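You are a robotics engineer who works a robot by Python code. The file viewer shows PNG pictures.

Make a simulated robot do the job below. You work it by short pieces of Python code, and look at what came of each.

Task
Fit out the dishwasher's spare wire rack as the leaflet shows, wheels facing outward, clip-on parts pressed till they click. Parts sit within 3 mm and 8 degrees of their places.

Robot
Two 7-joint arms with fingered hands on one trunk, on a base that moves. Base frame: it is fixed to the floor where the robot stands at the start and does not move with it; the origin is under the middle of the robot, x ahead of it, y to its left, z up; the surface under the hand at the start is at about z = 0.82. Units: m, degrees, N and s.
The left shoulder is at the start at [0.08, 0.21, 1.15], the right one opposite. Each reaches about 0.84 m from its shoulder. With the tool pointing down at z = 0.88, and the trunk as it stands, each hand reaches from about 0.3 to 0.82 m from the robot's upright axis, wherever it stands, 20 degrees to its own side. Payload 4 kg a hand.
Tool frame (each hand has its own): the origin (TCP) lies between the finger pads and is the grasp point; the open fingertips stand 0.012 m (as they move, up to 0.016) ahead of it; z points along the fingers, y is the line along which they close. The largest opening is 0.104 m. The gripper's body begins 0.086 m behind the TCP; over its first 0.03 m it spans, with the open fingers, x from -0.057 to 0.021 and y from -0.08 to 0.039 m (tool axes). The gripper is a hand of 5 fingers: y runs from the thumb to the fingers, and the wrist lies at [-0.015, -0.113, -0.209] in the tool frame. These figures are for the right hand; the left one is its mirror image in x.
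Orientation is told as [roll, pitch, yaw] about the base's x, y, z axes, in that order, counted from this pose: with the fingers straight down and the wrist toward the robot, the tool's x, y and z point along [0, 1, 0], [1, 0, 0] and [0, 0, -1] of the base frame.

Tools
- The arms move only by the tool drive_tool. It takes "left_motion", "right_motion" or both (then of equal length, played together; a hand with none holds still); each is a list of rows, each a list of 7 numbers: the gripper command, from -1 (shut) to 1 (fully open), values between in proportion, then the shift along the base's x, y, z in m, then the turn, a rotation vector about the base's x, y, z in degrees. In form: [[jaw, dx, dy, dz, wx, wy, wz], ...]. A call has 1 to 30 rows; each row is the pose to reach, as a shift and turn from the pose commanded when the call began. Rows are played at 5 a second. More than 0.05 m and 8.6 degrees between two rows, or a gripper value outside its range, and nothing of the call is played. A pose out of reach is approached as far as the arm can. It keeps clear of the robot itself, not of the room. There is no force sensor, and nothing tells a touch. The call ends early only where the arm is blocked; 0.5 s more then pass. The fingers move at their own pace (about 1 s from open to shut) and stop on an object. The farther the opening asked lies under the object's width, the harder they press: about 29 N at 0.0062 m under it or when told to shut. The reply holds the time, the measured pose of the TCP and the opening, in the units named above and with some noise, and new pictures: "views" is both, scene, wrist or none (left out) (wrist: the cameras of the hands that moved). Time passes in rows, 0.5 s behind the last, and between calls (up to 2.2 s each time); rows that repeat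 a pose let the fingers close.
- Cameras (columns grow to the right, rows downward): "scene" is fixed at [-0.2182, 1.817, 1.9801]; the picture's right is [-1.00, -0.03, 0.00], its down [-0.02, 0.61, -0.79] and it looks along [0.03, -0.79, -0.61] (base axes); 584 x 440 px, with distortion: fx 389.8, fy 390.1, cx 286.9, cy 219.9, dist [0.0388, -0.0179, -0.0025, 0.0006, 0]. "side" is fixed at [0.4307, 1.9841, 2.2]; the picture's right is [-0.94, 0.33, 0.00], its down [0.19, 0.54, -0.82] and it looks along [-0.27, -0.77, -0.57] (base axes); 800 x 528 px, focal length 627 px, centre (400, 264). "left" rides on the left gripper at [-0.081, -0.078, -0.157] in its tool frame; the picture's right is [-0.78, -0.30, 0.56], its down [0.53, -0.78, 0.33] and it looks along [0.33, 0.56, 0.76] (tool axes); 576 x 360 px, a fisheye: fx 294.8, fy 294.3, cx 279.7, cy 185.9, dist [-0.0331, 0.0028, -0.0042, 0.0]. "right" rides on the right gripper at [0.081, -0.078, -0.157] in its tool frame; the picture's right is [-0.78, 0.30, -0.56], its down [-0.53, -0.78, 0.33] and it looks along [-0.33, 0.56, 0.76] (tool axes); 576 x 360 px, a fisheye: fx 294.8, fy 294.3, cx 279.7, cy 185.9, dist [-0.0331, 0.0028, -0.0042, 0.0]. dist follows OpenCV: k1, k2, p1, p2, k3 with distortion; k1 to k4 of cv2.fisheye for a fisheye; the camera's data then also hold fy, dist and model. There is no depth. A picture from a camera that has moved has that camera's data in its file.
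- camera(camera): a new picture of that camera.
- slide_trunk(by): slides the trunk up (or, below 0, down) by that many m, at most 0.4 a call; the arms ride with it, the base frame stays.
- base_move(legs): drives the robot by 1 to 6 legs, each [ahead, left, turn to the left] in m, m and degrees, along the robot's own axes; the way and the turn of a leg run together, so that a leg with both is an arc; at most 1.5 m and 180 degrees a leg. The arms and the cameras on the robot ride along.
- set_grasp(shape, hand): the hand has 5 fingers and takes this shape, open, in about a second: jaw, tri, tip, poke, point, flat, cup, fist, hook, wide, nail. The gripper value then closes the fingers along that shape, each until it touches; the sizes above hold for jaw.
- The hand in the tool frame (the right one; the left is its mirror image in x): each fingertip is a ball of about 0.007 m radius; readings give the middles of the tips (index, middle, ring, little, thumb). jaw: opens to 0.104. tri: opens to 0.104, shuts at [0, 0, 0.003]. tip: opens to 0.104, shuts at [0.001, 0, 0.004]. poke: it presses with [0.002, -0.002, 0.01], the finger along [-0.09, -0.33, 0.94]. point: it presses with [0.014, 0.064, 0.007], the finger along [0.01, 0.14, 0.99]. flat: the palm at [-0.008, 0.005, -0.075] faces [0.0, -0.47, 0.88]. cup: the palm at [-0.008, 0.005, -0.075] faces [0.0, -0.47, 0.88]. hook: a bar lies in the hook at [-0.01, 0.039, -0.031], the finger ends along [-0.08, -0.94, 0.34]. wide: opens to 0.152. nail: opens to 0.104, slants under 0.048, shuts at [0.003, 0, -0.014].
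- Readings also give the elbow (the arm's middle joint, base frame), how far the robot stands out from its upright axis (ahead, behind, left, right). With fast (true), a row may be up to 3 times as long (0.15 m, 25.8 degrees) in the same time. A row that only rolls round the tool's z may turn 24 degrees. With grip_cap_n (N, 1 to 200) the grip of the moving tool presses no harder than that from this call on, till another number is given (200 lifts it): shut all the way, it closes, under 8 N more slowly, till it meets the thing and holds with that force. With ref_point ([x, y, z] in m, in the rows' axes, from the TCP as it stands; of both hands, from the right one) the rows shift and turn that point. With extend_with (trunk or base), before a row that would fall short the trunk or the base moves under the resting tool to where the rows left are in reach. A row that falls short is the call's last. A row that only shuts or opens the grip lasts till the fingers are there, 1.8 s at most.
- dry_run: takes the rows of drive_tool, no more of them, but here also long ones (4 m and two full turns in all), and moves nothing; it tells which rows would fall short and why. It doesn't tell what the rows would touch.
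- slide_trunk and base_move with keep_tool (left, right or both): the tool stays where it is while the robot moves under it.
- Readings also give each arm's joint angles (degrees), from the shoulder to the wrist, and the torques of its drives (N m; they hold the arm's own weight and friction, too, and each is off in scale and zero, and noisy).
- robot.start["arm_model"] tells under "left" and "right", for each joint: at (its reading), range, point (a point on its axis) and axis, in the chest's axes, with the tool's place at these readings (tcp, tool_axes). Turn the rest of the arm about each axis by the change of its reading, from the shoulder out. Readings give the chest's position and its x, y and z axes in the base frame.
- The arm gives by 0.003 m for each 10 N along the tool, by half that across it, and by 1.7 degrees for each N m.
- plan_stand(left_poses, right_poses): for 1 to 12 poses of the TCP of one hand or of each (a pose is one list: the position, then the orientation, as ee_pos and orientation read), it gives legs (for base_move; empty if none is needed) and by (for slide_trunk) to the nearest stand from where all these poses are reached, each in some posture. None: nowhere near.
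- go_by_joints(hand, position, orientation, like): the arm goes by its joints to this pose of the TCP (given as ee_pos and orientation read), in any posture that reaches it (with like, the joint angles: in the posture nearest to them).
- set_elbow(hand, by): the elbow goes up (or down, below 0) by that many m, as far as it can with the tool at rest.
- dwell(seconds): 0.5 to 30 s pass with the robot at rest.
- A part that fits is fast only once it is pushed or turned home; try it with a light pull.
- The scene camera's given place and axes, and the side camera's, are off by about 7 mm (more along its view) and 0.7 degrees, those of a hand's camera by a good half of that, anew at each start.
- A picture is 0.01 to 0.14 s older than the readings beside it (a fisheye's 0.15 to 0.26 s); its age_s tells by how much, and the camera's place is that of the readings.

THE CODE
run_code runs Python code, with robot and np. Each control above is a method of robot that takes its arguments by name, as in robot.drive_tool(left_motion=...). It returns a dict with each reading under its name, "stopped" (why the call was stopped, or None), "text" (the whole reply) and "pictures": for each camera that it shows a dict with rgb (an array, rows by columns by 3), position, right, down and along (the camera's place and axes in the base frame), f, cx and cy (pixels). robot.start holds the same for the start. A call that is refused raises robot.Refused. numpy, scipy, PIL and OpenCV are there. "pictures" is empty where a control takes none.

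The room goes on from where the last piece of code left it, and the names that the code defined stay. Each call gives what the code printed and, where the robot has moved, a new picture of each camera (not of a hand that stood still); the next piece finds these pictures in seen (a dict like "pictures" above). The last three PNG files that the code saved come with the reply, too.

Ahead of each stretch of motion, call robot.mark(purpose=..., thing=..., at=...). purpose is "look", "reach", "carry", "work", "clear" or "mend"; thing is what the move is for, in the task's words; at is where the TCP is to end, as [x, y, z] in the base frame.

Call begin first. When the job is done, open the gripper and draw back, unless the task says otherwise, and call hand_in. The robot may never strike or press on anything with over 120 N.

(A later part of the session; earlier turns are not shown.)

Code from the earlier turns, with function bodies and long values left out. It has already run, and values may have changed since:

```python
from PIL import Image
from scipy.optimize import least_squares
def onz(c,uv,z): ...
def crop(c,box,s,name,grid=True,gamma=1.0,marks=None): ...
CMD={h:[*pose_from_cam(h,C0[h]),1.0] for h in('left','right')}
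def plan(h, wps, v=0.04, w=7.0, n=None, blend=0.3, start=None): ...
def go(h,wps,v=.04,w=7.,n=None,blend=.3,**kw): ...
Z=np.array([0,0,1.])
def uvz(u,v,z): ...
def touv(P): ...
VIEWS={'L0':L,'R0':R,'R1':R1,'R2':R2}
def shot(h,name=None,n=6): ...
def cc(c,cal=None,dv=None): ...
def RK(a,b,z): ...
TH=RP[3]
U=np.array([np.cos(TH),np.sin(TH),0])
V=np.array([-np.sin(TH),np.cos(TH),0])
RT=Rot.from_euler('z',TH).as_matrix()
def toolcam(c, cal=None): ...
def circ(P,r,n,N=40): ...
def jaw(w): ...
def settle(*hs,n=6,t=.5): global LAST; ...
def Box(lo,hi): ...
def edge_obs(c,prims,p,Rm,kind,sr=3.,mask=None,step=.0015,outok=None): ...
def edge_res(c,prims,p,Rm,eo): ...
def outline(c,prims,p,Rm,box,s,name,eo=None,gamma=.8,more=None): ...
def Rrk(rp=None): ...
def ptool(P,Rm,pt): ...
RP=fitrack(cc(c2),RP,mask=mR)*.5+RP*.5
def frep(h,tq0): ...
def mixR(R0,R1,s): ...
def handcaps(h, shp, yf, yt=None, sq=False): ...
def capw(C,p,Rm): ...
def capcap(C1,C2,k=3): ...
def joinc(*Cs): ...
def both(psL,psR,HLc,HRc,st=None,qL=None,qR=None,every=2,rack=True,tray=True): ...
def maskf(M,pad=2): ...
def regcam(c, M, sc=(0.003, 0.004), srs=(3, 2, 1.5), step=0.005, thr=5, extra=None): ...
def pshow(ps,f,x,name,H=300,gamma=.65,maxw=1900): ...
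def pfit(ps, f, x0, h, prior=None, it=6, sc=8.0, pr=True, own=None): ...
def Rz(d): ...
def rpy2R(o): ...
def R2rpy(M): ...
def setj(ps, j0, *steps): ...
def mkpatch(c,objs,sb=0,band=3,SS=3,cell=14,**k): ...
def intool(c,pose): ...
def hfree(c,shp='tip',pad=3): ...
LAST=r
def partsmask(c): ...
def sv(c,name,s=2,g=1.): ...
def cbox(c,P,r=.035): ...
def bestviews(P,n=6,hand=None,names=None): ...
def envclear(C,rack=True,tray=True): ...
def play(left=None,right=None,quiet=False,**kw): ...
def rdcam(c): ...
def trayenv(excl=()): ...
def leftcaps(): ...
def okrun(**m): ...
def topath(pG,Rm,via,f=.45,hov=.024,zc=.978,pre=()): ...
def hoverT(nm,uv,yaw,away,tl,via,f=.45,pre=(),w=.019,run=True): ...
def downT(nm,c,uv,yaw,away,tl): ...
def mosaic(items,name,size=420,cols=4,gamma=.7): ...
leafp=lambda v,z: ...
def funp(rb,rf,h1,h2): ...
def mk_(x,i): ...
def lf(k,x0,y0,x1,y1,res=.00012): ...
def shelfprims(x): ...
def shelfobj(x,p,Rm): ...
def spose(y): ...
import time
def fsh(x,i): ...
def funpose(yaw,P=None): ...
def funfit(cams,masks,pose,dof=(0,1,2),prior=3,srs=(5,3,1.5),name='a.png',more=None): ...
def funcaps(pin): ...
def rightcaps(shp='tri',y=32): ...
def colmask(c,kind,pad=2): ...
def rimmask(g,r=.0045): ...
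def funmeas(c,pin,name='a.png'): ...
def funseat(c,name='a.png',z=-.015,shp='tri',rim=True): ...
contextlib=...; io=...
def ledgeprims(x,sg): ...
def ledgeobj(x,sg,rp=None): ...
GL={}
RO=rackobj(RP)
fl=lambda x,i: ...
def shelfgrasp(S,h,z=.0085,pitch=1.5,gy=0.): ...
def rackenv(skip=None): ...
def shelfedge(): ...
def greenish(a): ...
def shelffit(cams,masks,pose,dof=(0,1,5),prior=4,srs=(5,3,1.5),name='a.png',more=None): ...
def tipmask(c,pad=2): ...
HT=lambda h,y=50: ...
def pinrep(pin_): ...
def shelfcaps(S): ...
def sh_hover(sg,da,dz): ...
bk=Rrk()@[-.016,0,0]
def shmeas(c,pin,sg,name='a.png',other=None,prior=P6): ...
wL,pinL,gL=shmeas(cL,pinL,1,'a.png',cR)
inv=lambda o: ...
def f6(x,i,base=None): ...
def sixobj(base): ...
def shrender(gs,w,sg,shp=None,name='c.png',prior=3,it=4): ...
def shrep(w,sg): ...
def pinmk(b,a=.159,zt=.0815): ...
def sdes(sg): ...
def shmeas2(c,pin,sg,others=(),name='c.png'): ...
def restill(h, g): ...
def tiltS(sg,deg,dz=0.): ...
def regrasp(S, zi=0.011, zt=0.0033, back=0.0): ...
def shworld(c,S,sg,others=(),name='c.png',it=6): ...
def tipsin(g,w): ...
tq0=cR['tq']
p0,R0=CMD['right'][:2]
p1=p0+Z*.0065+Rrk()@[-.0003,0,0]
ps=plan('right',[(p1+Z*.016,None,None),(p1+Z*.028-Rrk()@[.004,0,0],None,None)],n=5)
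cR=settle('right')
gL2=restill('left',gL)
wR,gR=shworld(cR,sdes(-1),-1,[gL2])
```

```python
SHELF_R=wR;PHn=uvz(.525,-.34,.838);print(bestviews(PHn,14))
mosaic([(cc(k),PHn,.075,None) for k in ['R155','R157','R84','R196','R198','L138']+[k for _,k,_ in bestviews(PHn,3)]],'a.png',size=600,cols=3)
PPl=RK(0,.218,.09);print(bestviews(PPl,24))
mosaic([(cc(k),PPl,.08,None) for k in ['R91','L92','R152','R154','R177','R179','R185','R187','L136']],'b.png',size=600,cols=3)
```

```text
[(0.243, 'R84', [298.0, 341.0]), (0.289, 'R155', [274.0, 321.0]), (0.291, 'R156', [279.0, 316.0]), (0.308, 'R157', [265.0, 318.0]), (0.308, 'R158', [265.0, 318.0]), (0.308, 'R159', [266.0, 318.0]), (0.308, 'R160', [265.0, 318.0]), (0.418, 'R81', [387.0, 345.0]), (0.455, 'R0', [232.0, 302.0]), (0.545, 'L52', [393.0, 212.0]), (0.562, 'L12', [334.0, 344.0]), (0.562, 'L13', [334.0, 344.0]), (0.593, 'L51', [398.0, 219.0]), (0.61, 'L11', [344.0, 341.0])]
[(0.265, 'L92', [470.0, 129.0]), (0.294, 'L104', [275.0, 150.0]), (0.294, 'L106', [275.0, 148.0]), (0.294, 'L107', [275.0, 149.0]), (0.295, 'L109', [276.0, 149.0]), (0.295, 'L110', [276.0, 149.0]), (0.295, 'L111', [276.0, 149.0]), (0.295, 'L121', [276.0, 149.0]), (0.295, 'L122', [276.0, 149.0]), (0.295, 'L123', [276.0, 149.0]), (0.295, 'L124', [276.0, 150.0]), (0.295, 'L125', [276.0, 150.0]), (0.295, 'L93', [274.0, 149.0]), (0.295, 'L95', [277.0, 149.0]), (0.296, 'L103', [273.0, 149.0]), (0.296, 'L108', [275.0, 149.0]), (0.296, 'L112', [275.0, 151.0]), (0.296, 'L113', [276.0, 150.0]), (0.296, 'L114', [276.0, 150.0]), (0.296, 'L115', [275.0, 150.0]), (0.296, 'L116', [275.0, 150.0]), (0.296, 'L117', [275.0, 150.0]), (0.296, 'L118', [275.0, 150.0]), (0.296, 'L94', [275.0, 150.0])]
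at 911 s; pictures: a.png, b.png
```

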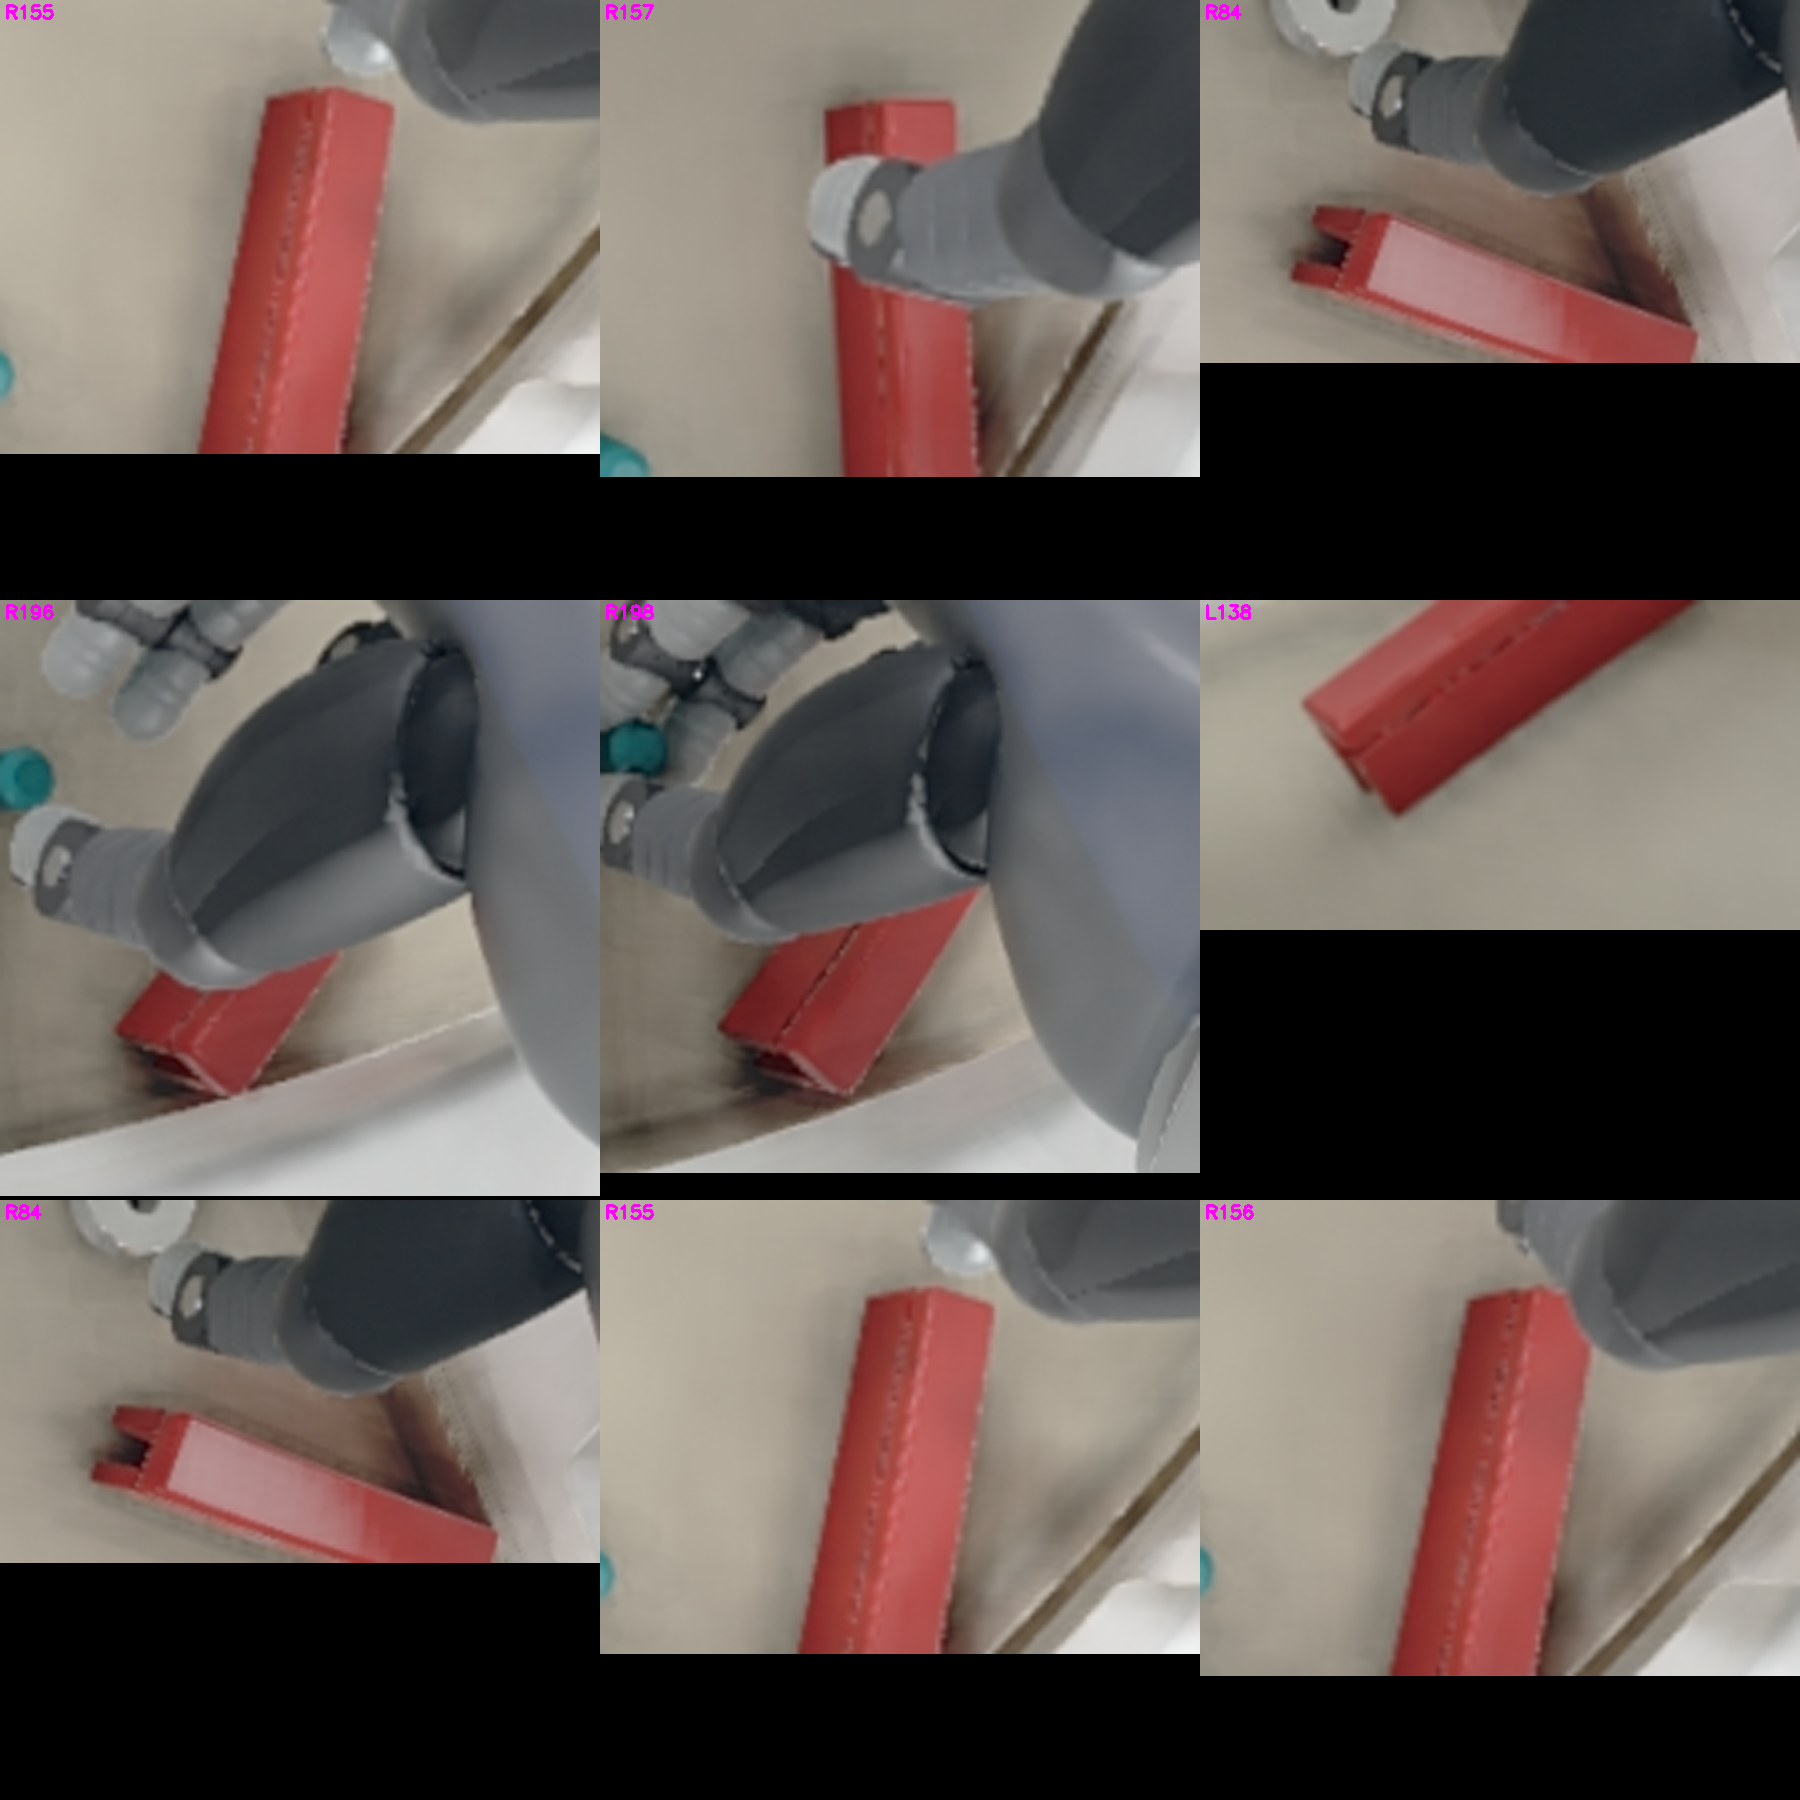

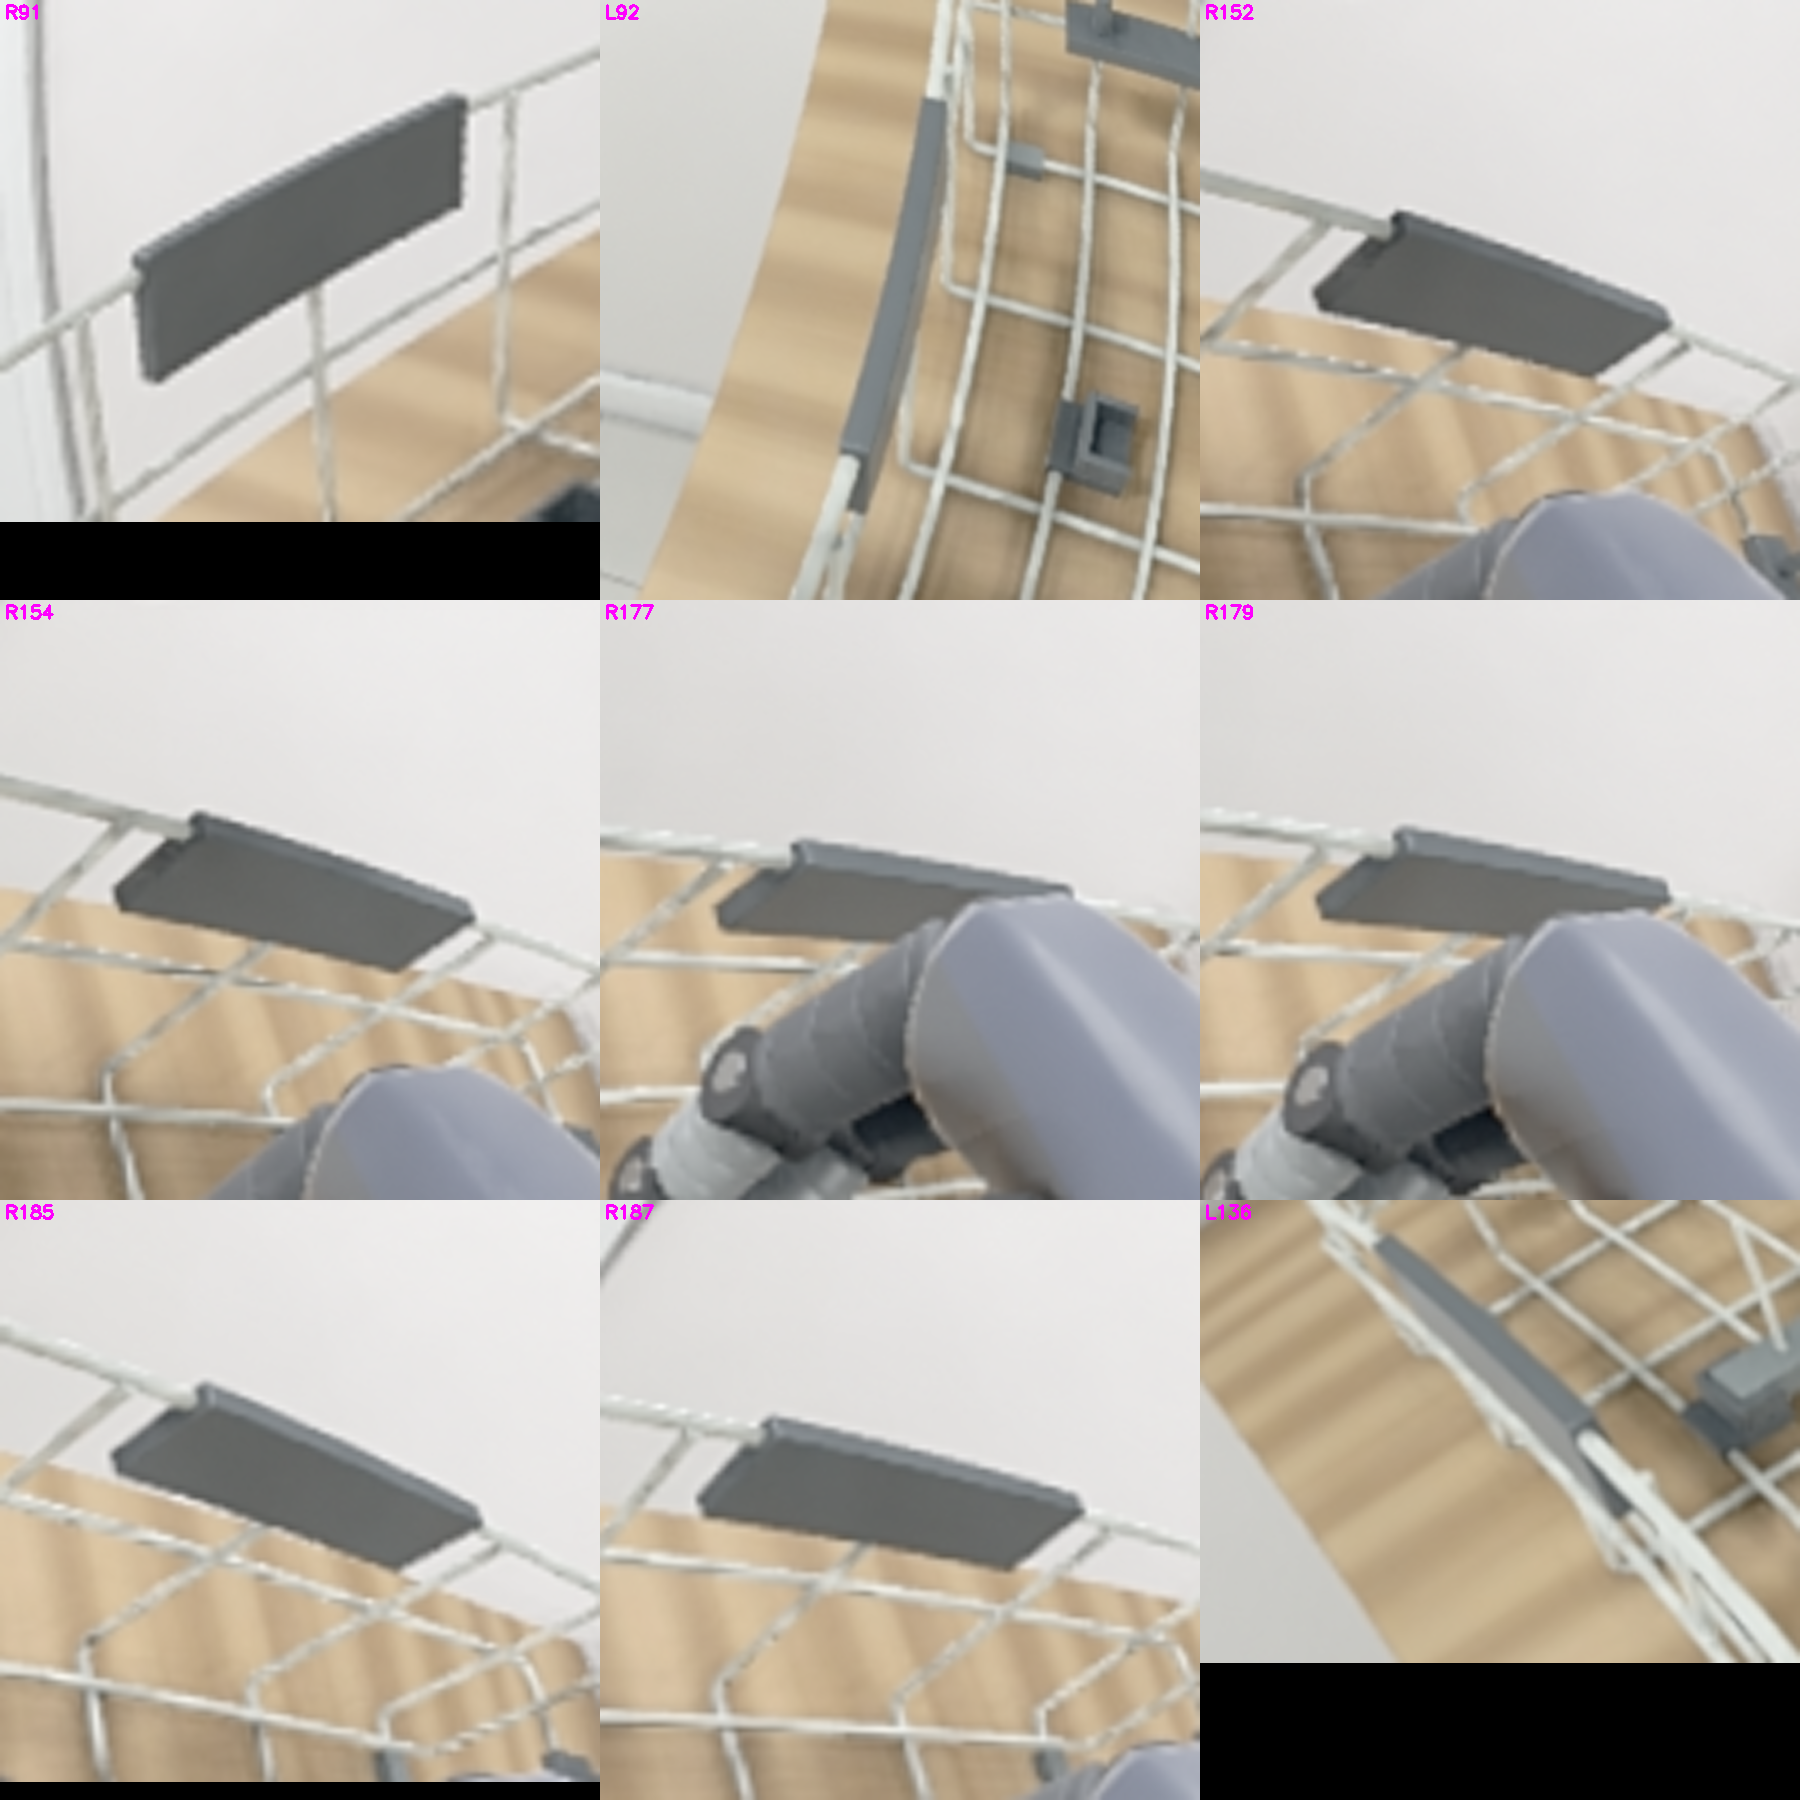

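```python
t0=time.time()
def handleprims(x):
    L,W,H,sw,sd=np.array(x[:5])*1e-3;n=3;xs=np.linspace(-L/2,L/2,n+1)
    return [Box([xs[i],-W/2,sd],[xs[i+1],W/2,H]) for i in range(n)],[Box([xs[i],s*sw/2,0],[xs[i+1],s*W/2,sd]) for i in range(n) for s in(1,-1)]
def handleobj(x,p,Rm): A,B=handleprims(x);return [(1,A,p,Rm),(1,B,p,Rm)]
XH=np.array([100,22,28,10,20.]);ks=['R155','R84','R198','R196','L138','L137','L154','L159']
cs=[rdcam(k) if 'read' in VIEWS[k] else cc(k) for k in ks];MK=[maskf(hfree(VIEWS[k],'tri')[1],4) for k in ks]
def hedge(x): L,W,H,sw,sd=np.array(x[:5])*1e-3;return [Box([-L/2,-W/2,sd],[L/2,W/2,H]),Box([-L/2,sw/2,0],[L/2,W/2,sd+.0002]),Box([-L/2,-W/2,0],[L/2,-sw/2,sd+.0002])]
x=np.r_[XH,525,-340,37,np.zeros(3*len(cs))]
def mk_(x,i): p,Rm=spose(x[5:8]);return hedge(x),p+x[8+3*i:11+3*i]*1e-3,Rm
for sr in(12,8,5,3,1.5):
    Eo=[edge_obs(c,*mk_(x,i),'red',sr,MK[i],.0015,None) for i,c in enumerate(cs)]
    r=least_squares(lambda x:np.concatenate([edge_res(c,*mk_(x,i),e)/.5 for i,(c,e) in enumerate(zip(cs,Eo))]+[x[8:]/.7,(x[:5]-XH)/4]),x,loss='cauchy');x=r.x
print(x[:8].round(2),x[8:].reshape(-1,3).round(1));T=[]
for i,c in enumerate(cs):
    pr_,p_,R_=mk_(x,i);b,s=cbox(c,p_+Z*.015,.07);o=outline(c,pr_,p_,R_,b,s*.58,'a.png',Eo[i]);T.append(np.pad(o,((0,470-o.shape[0]),(0,470-o.shape[1]),(0,0))))
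Image.fromarray(np.vstack([np.hstack(T[:4]),np.hstack(T[4:])])).save('a.png');HX=x.copy()
def plateobj(x,rp=None):
    rp=RP if rp is None else rp;a0,a1,b0,b1,z0,z1=np.array(x[:6])*1e-3;xs=np.linspace(a0,a1,4);return [(7,[Box([xs[i],b0,z0],[xs[i+1],b1,z1]) for i in range(3)],rp[:3],Rrk(rp))]
XP=np.array([-60,60,213,221,70,107.]);use=[('R91','tri'),('L92','tip'),('R152','tri'),('R185','tri'),('R187','tri'),('L136','tip'),('L124','tip')]
for k,shp in use:
    c=VIEWS[k]
    with contextlib.redirect_stdout(io.StringIO()) as f_: GL[k]=regcam(c,hfree(c,shp)[1]|partsmask(cc(c)))
    print(f_.getvalue().split('\n')[-2])
fp=lambda x,i:plateobj(x)
for sb in(1.5,0):
    PS=[mkpatch(GL[k],plateobj(XP),sb=sb,SS=2,static=[RO],mask=maskf(hfree(VIEWS[k],shp)[1],2),band=int(3+2*sb)) for k,shp in use];XP=pfit(PS,fp,XP,.4,4,it=4,pr=2)
pshow(PS,fp,XP,'b.png');print(time.time()-t0)
```

```text
[ 102.59   16.94   31.31   11.14   23.61  521.93 -336.99   39.56] [[-0.   7.2  9.7]
 [-2.  -3.4 -0.5]
 [ 0.  -0.9  0.2]
 [ 0.  -0.   0. ]
 [-0.8  0.4 -0. ]
 [ 0.4  0.7 -0.4]
 [ 0.1 -0.1 -0.2]
 [ 0.2 -0.2  0.3]]
reg R91 864 shift(a,b,z) [ 0.6 -0.8 -0.2] [ 0.07 -0.    0.12]
reg L92 431 shift(a,b,z) [-1.4 -0.5 -0.6] [ 0.19 -0.01  0.09]
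reg R152 319 shift(a,b,z) [-1.9  0.3 -0. ] [-0.04  0.03 -0.07]
reg R185 470 shift(a,b,z) [-1.1  0.9 -2.2] [0.08 0.07 0.03]
reg R187 445 shift(a,b,z) [-1.1 -0.7  0. ] [ 0.05 -0.05 -0.09]
reg L136 435 shift(a,b,z) [-1.1 -2.1 -0.4] [-0.03 -0.04  0.06]
reg L124 792 shift(a,b,z) [-1.6 -1.4  0. ] [ 0.01 -0.1   0.04]
pfit it 3 rms 5.6 x [-59.73, 55.2, 212.76, 220.51, 74.52, 106.59] sd [0.08, 0.12, 0.04, 0.04, 0.08, 0.08]
pfit it 1 rms 10.4 x [-59.53, 55.16, 212.83, 220.64, 74.71, 106.92] sd [0.05, 0.07, 0.02, 0.02, 0.04, 0.03]
63.7845721244812
at 911 s; pictures: a.png, b.png
```

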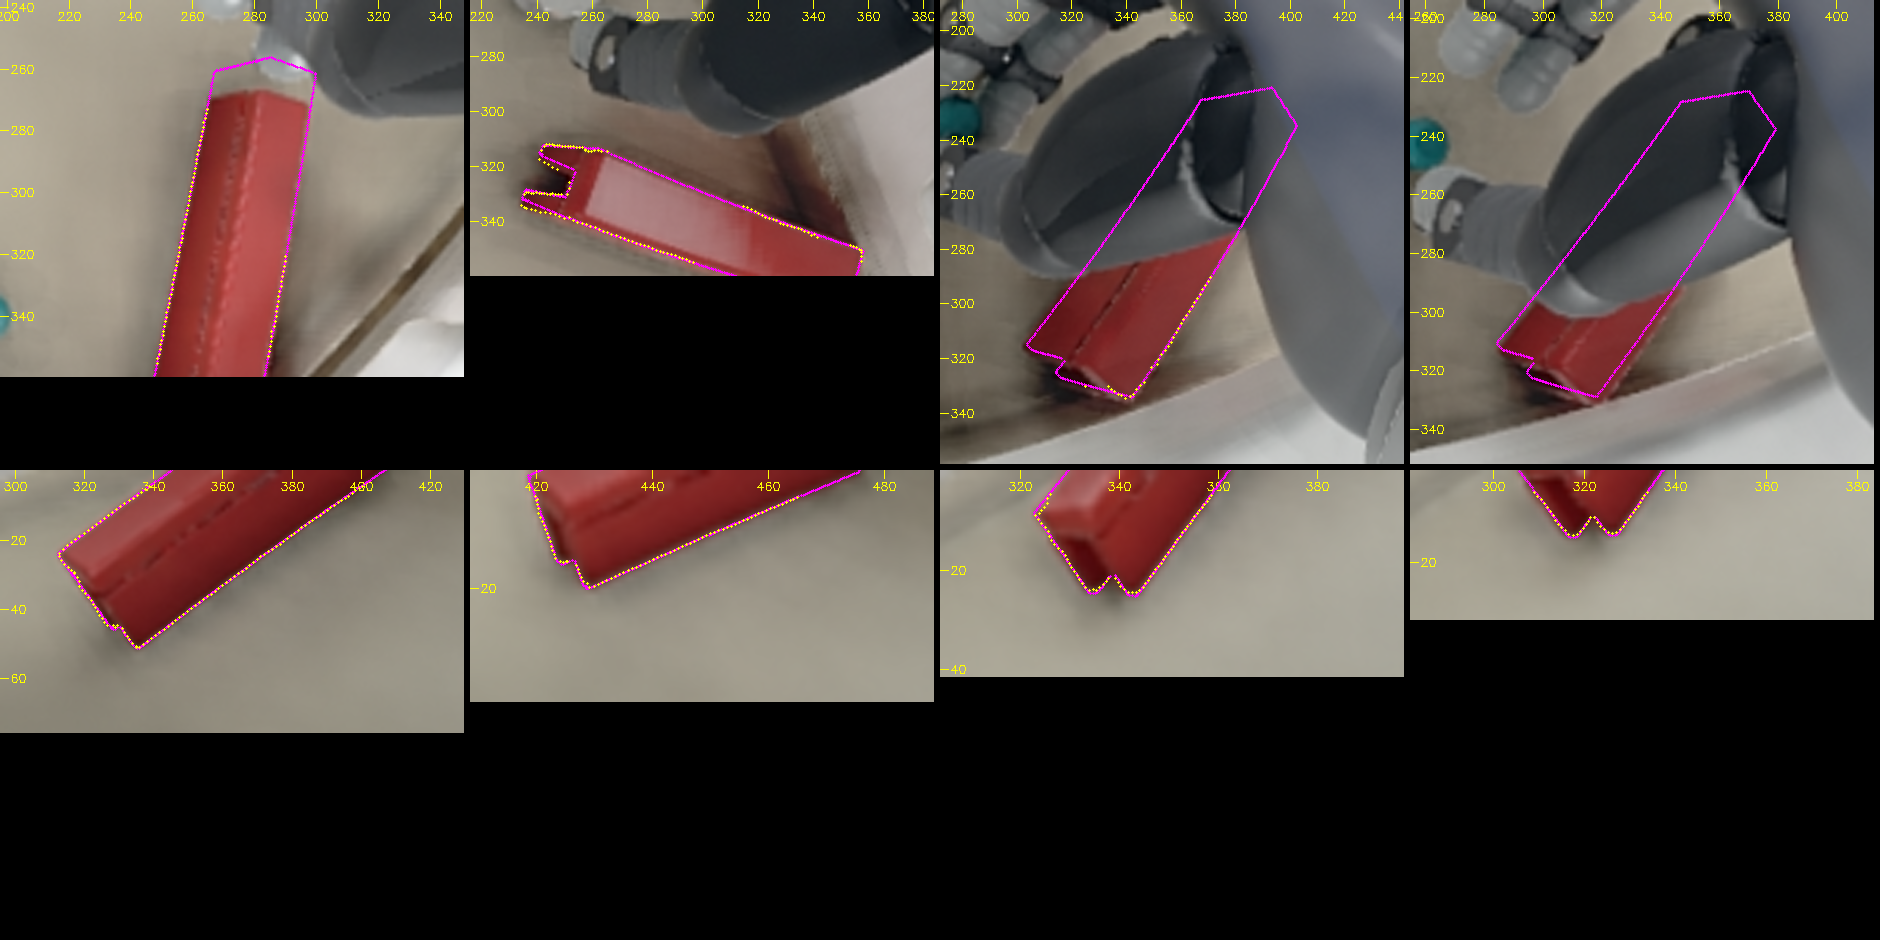

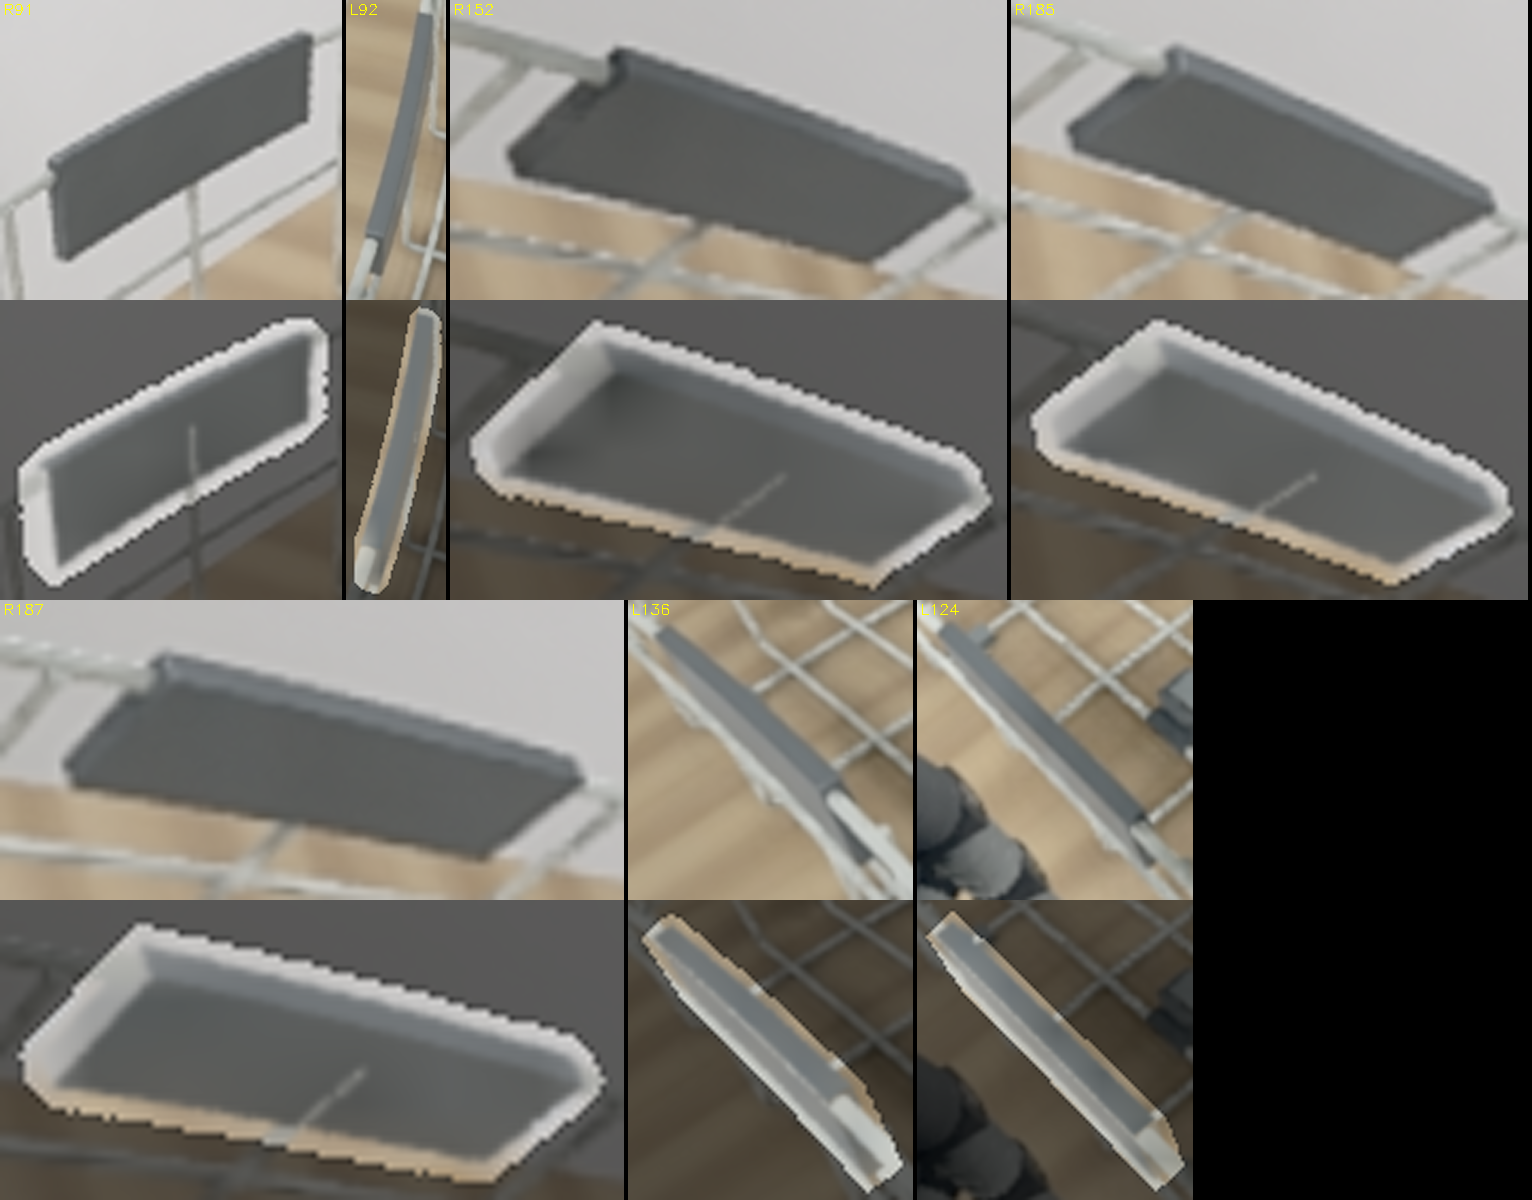

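```python
XP[0]=-55;PS=[mkpatch(GL[k],plateobj(XP),SS=2,static=[RO],mask=maskf(hfree(VIEWS[k],shp)[1],2)) for k,shp in use];XP=pfit(PS,fp,XP,.3,2,it=4,pr=2)
D_=shot('side');Dc=cc(D_);print(onz(Dc,[[145.5,260.5],[167.5,255.5]],.84).round(3));sl=touv(onz(Dc,[[145.5,260.5],[167.5,255.5]],.84));print(sl.round(3))
mid=sl.mean(0);yaw=np.degrees(np.arctan2(*(sl[0]-sl[1])[[1,0]]))-90;print(mid,yaw);SA=spose([mid[0]*1e3,mid[1]*1e3,yaw])
SA=shelffit([Dc],None,SA,dof=(0,1,5),prior=8,srs=(2,1.5),name='c.png') if 0 else SA
mk=[SA[0]+np.array([[-.007,-.065,.013],[-.007,.065,.013],[-.078,.065,.007],[-.078,-.065,.007],[-.007,-.065,.013]])@SA[1].T]+[circ(SA[0]+SA[1]@[0,s*.04,.017],.008,Z) for s in(1,-1)]
crop(Dc,[110,225,230,305],8,'a.png',gamma=.7,marks=mk);crop(gR,[330,320,420,360],10,'b.png',gamma=.7,marks=mk)
```

```text
pfit it 1 rms 7.6 x [-55.13, 54.82, 212.72, 220.54, 74.74, 106.91] sd [0.04, 0.06, 0.02, 0.02, 0.03, 0.03]
shot D4
[[ 0.69  -0.188  0.84 ]
 [ 0.609 -0.196  0.84 ]]
[[ 0.706 -0.113  0.84 ]
 [ 0.627 -0.129  0.84 ]]
[ 0.66631523 -0.12079717  0.84      ] -78.58534945510775
at 911 s; pictures: a.png, b.png
```

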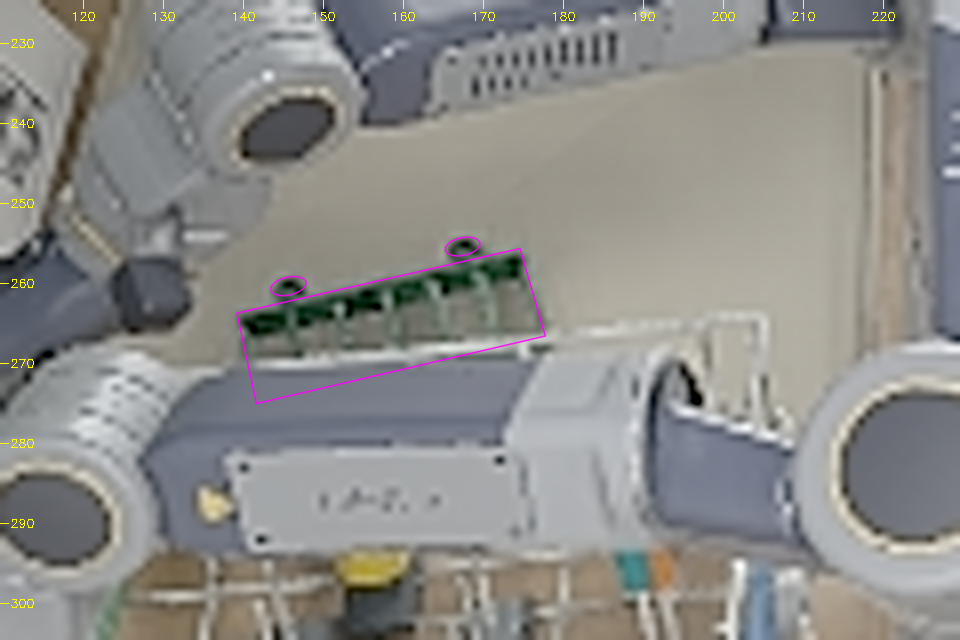

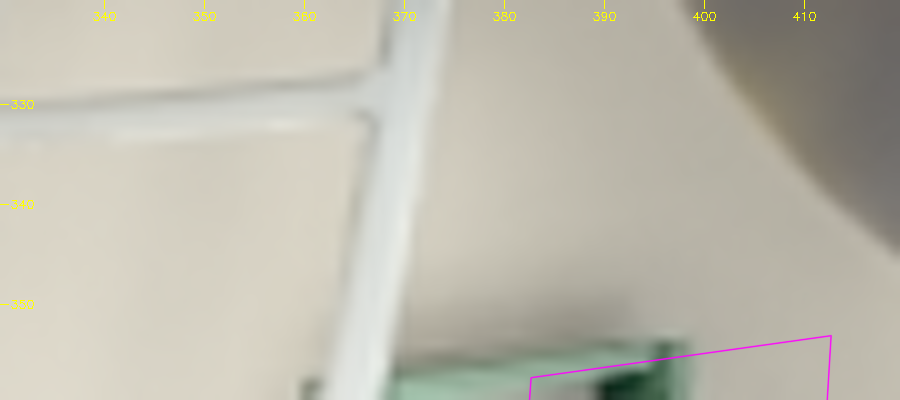

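```python
c1=touv(onz(gR,[398,353.7],.837));c2=touv(onz(gR,[360,357.7],.831));print(c1,c2)
yaw=-78.6;Rm=Rz(np.degrees(TH)+yaw);o1=uvz(*c1[:2],.824)-Rm@[-.007,.0655,0];o2=uvz(*c2[:2],.824)-Rm@[-.0778,.0655,0];print(touv(o1),touv(o2));SA=((o1+o2)/2,Rm)
HN=spose([522,-337,39.6]);XH=np.array([100,18,30,10,22.])
def handlegrasp(Hn,dz=.007,flip=False): Rm=Hn[1]@Rz(90 if flip else -90)@rpy2R([0,0,0]);return ptool(Hn[0]+Z*(XH[2]*1e-3-dz),Rm,np.array([0,0,.0035])),Rm
pH,RH=handlegrasp(HN);print(np.round(R2rpy(RT.T@RH),1))
pA,RA_=shelfgrasp(SA,'left',z=.0093,pitch=3.5)
l0,Rl0=CMD['left'][:2];r0,Rr0=CMD['right'][:2]
psR=plan('right',[(r0+Z*.04+bk*2,None,None,.025),(uvz(.62,.04,.975),mixR(Rr0,RH,.3),None),(uvz(.535,-.22,.95),mixR(Rr0,RH,.8),None),(pH+Z*.06,RH,None,.03)],v=.045,w=7.5,blend=.4)
psL=plan('left',[(l0+Z*.045+bk*2,None,None,.014),(uvz(.67,.06,.975),mixR(Rl0,RA_,.75),None,.036),(pA+Z*.045,RA_,None,.025)],v=.04,w=7.5,blend=.4)
psL=setj(psL,-1,(3,jaw(.086)));print(len(psL),len(psR));E=joinc(rackenv(),shelfcaps(SHELF_R))
oL,oR=both(psL,psR,HT('left'),HT('right',45),every=2,rack=False,tray=False)
for ps_,H in((psL,HT('left')),(psR,HT('right',45))): print(min((capcap(capw(H,x[0],x[1]),E,1)[0] for x in ps_[2:]),key=lambda x:x[2]))
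for shp in('jaw','tri'):
    for y in(20,28,60): print(shp,y,envclear(capw(handcaps('right',shp,y),pH+Z*(.06 if y==60 else 0),RH),False,False),capcap(capw(handcaps('right',shp,y),pH+Z*(.06 if y==60 else 0),RH),trayenv(['handle']),1))
print(okrun(left=psL,right=psR))
```

```text
[ 0.72297716 -0.05966026  0.837     ] [0.70780475 0.01588208 0.831     ]
[ 0.660153   -0.07946871  0.824     ] [ 0.65897473 -0.07332957  0.824     ]
[  0.    0.  -50.4]
23 19
0 L [ 50.  51. -78.  77.  43. -53.  10.] 57 (66, 'shelf') R [-69.  31.  51.  82. -46. -66.  35.] 38 (84, 'shelf') ('cam', 'cam', 35.3)
2 L [ 53.  49. -76.  82.  42. -58.  10.] 54 (53, 'shelf') R [-70.  28.  45.  90. -44. -75.  37.] 37 (76, 'shelf') ('cam', 'cam', 44.7)
4 L [ 54.  48. -75.  88.  41. -63.   9.] 52 (46, 'shelf') R [-71.  13.  40. 106. -38. -86.  44.] 29 (104, 'shelf') ('cam', 'cam', 97.3)
6 L [ 52.  45. -76.  93.  41. -65.   7.] 50 (49, 'shelf') R [-63.  -5.  29. 121. -32. -94.  53.] 21 (135, 'shelf') ('cam', 'cam', 127.3)
8 L [ 47.  44. -78.  96.  41. -65.   5.] 50 (52, 'shelf') R [-49. -21.  20. 131. -28. -92.  60.] 16 (152, 'shelf') ('cam', 'cam', 150.1)
10 L [ 39.  43. -78.  97.  42. -65.   4.] 50 (53, 'shelf') R [-31. -37.  20. 136. -21. -80.  60.] 11 (149, 'table') ('cam', 'cam', 177.5)
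12 L [ 29.  44. -77.  95.  43. -63.   2.] 52 (52, 'shelf') R [-12. -45.  28. 136.  -7. -66.  48.] 11 (141, 'table') ('cam', 'cam', 208.1)
14 L [ 17.  46. -76.  90.  46. -61.  -0.] 54 (49, 'shelf') R [  1. -41.  39. 129.   7. -61.  30.] 18 (110, 'sill') ('cam', 'cam', 228.4)
16 L [  6.  47. -74.  83.  50. -58.  -6.] 57 (56, 'shelf') R [  5. -33.  48. 121.  13. -61.  18.] 26 (52, 'sill') ('palm', 'cam', 233.6)
18 L [ -2.  47. -72.  75.  54. -53. -15.] 62 (78, 'shelf') R [  6. -27.  53. 116.  15. -62.  11.] 31 (24, 'sill') ('palm', 'cam', 221.2)
20 L [-10.  46. -69.  64.  60. -48. -27.] 62 (84, 'table') R [  9. -25.  52. 116.  15. -63.   9.] 31 (24, 'sill') ('palm', 'cam', 201.5)
22 L [-16.  46. -66.  58.  63. -47. -34.] 56 (67, 'table') R [ 12. -24.  51. 116.  14. -63.   7.] 31 (24, 'sill') ('palm', 'cam', 195.0)
('th0', 'top', 21.4)
('th0', 'top', 26.4)
jaw 20 (15, 'sill') [('ix0', 'handle', -6.5)]
jaw 28 (14, 'sill') [('ix0', 'handle', 0.8)]
jaw 60 (-3, 'sill') [('md0', 'wall', 58.6)]
tri 20 (15, 'sill') [('ix0', 'handle', -6.7)]
tri 28 (15, 'sill') [('ix0', 'handle', 0.6)]
tri 60 (24, 'sill') [('md0', 'wall', 58.6)]
True
at 911 s; pictures: scene, side
```

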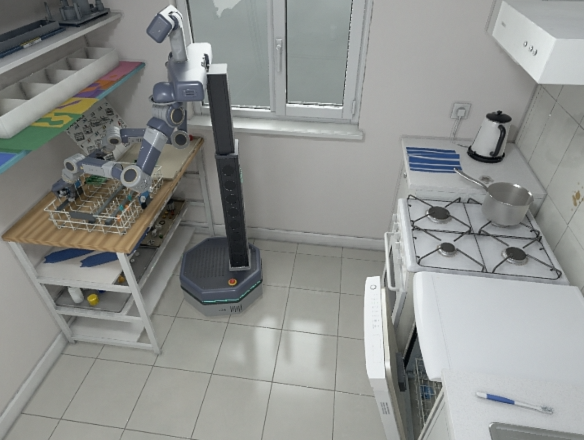

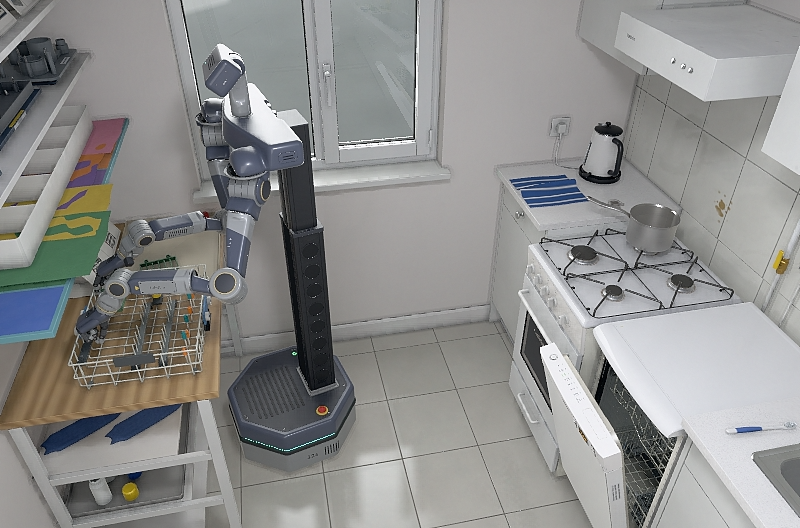

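```python
pW=pH+Z*.06+V*.025+U*.005
psR=plan('right',[(r0+Z*.04+bk*2,None,None,.025),(uvz(.62,.04,.975),mixR(Rr0,RH,.3),None),(uvz(.535,-.2,.95),mixR(Rr0,RH,.8),None),(pW,RH,None,.03)],v=.045,w=7.5,blend=.4);psR=psR+[psR[-1]]*(len(psL)-len(psR))
if okrun(left=psL,right=psR):
    robot.mark(purpose='mend',thing='green shelf',at=pA.tolist());play(left=psL,right=psR,grip_cap_n=200);cL,cR=settle('left','right')
    pinL=shelffit([toolcam(cL)],[tipmask(cL)],intool(dict(pose=cL['read']),SA),dof=(0,1,2,5),prior=[8,8,1,5],srs=(12,8,5,3,1.5));pinrep(pinL);sv(cR,'b.png')
```

```text
left t 916.2 pos [0.6433, -0.1008, 0.8811] [-0.3, -3.4, -84.8] err mm [-0.2  3.5 -0.2] deg [ 0.1  0.3 -0. ] w 0.0873 q [-11.8, 52.3, -80.6, 59.0, 72.4, -41.2, -29.8]
right t 916.2 pos [0.4908, -0.3689, 0.9099] [0.0, 0.1, -56.5] err mm [ 0.6 -1.7 -0.6] deg [0.1 0.1 0.1] w 0.0743 q [-22.8, -53.3, 50.9, 119.0, 9.7, -55.6, 53.3]
shot L172
  left act-cmd [-0.3  2.9 -0.7] [0.04 0.22 0.17] read-cmd [-0.3  3.3 -0.4] w 0.0873 tips [[0.9, 50.7, 3.9], [9.7, -3.6, -47.2], [0.2, -50.9, 2.5]]
shot R221
  right act-cmd [ 1.2 -2.1 -1.1] [-0.22 -0.    0.07] read-cmd [ 0.7 -1.9 -0.6] w 0.0743 tips [[-0.1, 44.9, 4.0], [-8.7, -4.5, -47.6], [0.2, -46.0, 3.5]]
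fit n [660] med 0.18 d mm [-0.7  4.7  0. ] deg [-0.   0.  -0.4] sd [0.07 0.04 0.11 0.78]
front/back mid in tool [ -0.6 -30.   55. ] [-0.1 40.7 59.2] roll -0.3 yaw 0.4
at 917 s; pictures: scene, right, left, side, a.png, b.png
```

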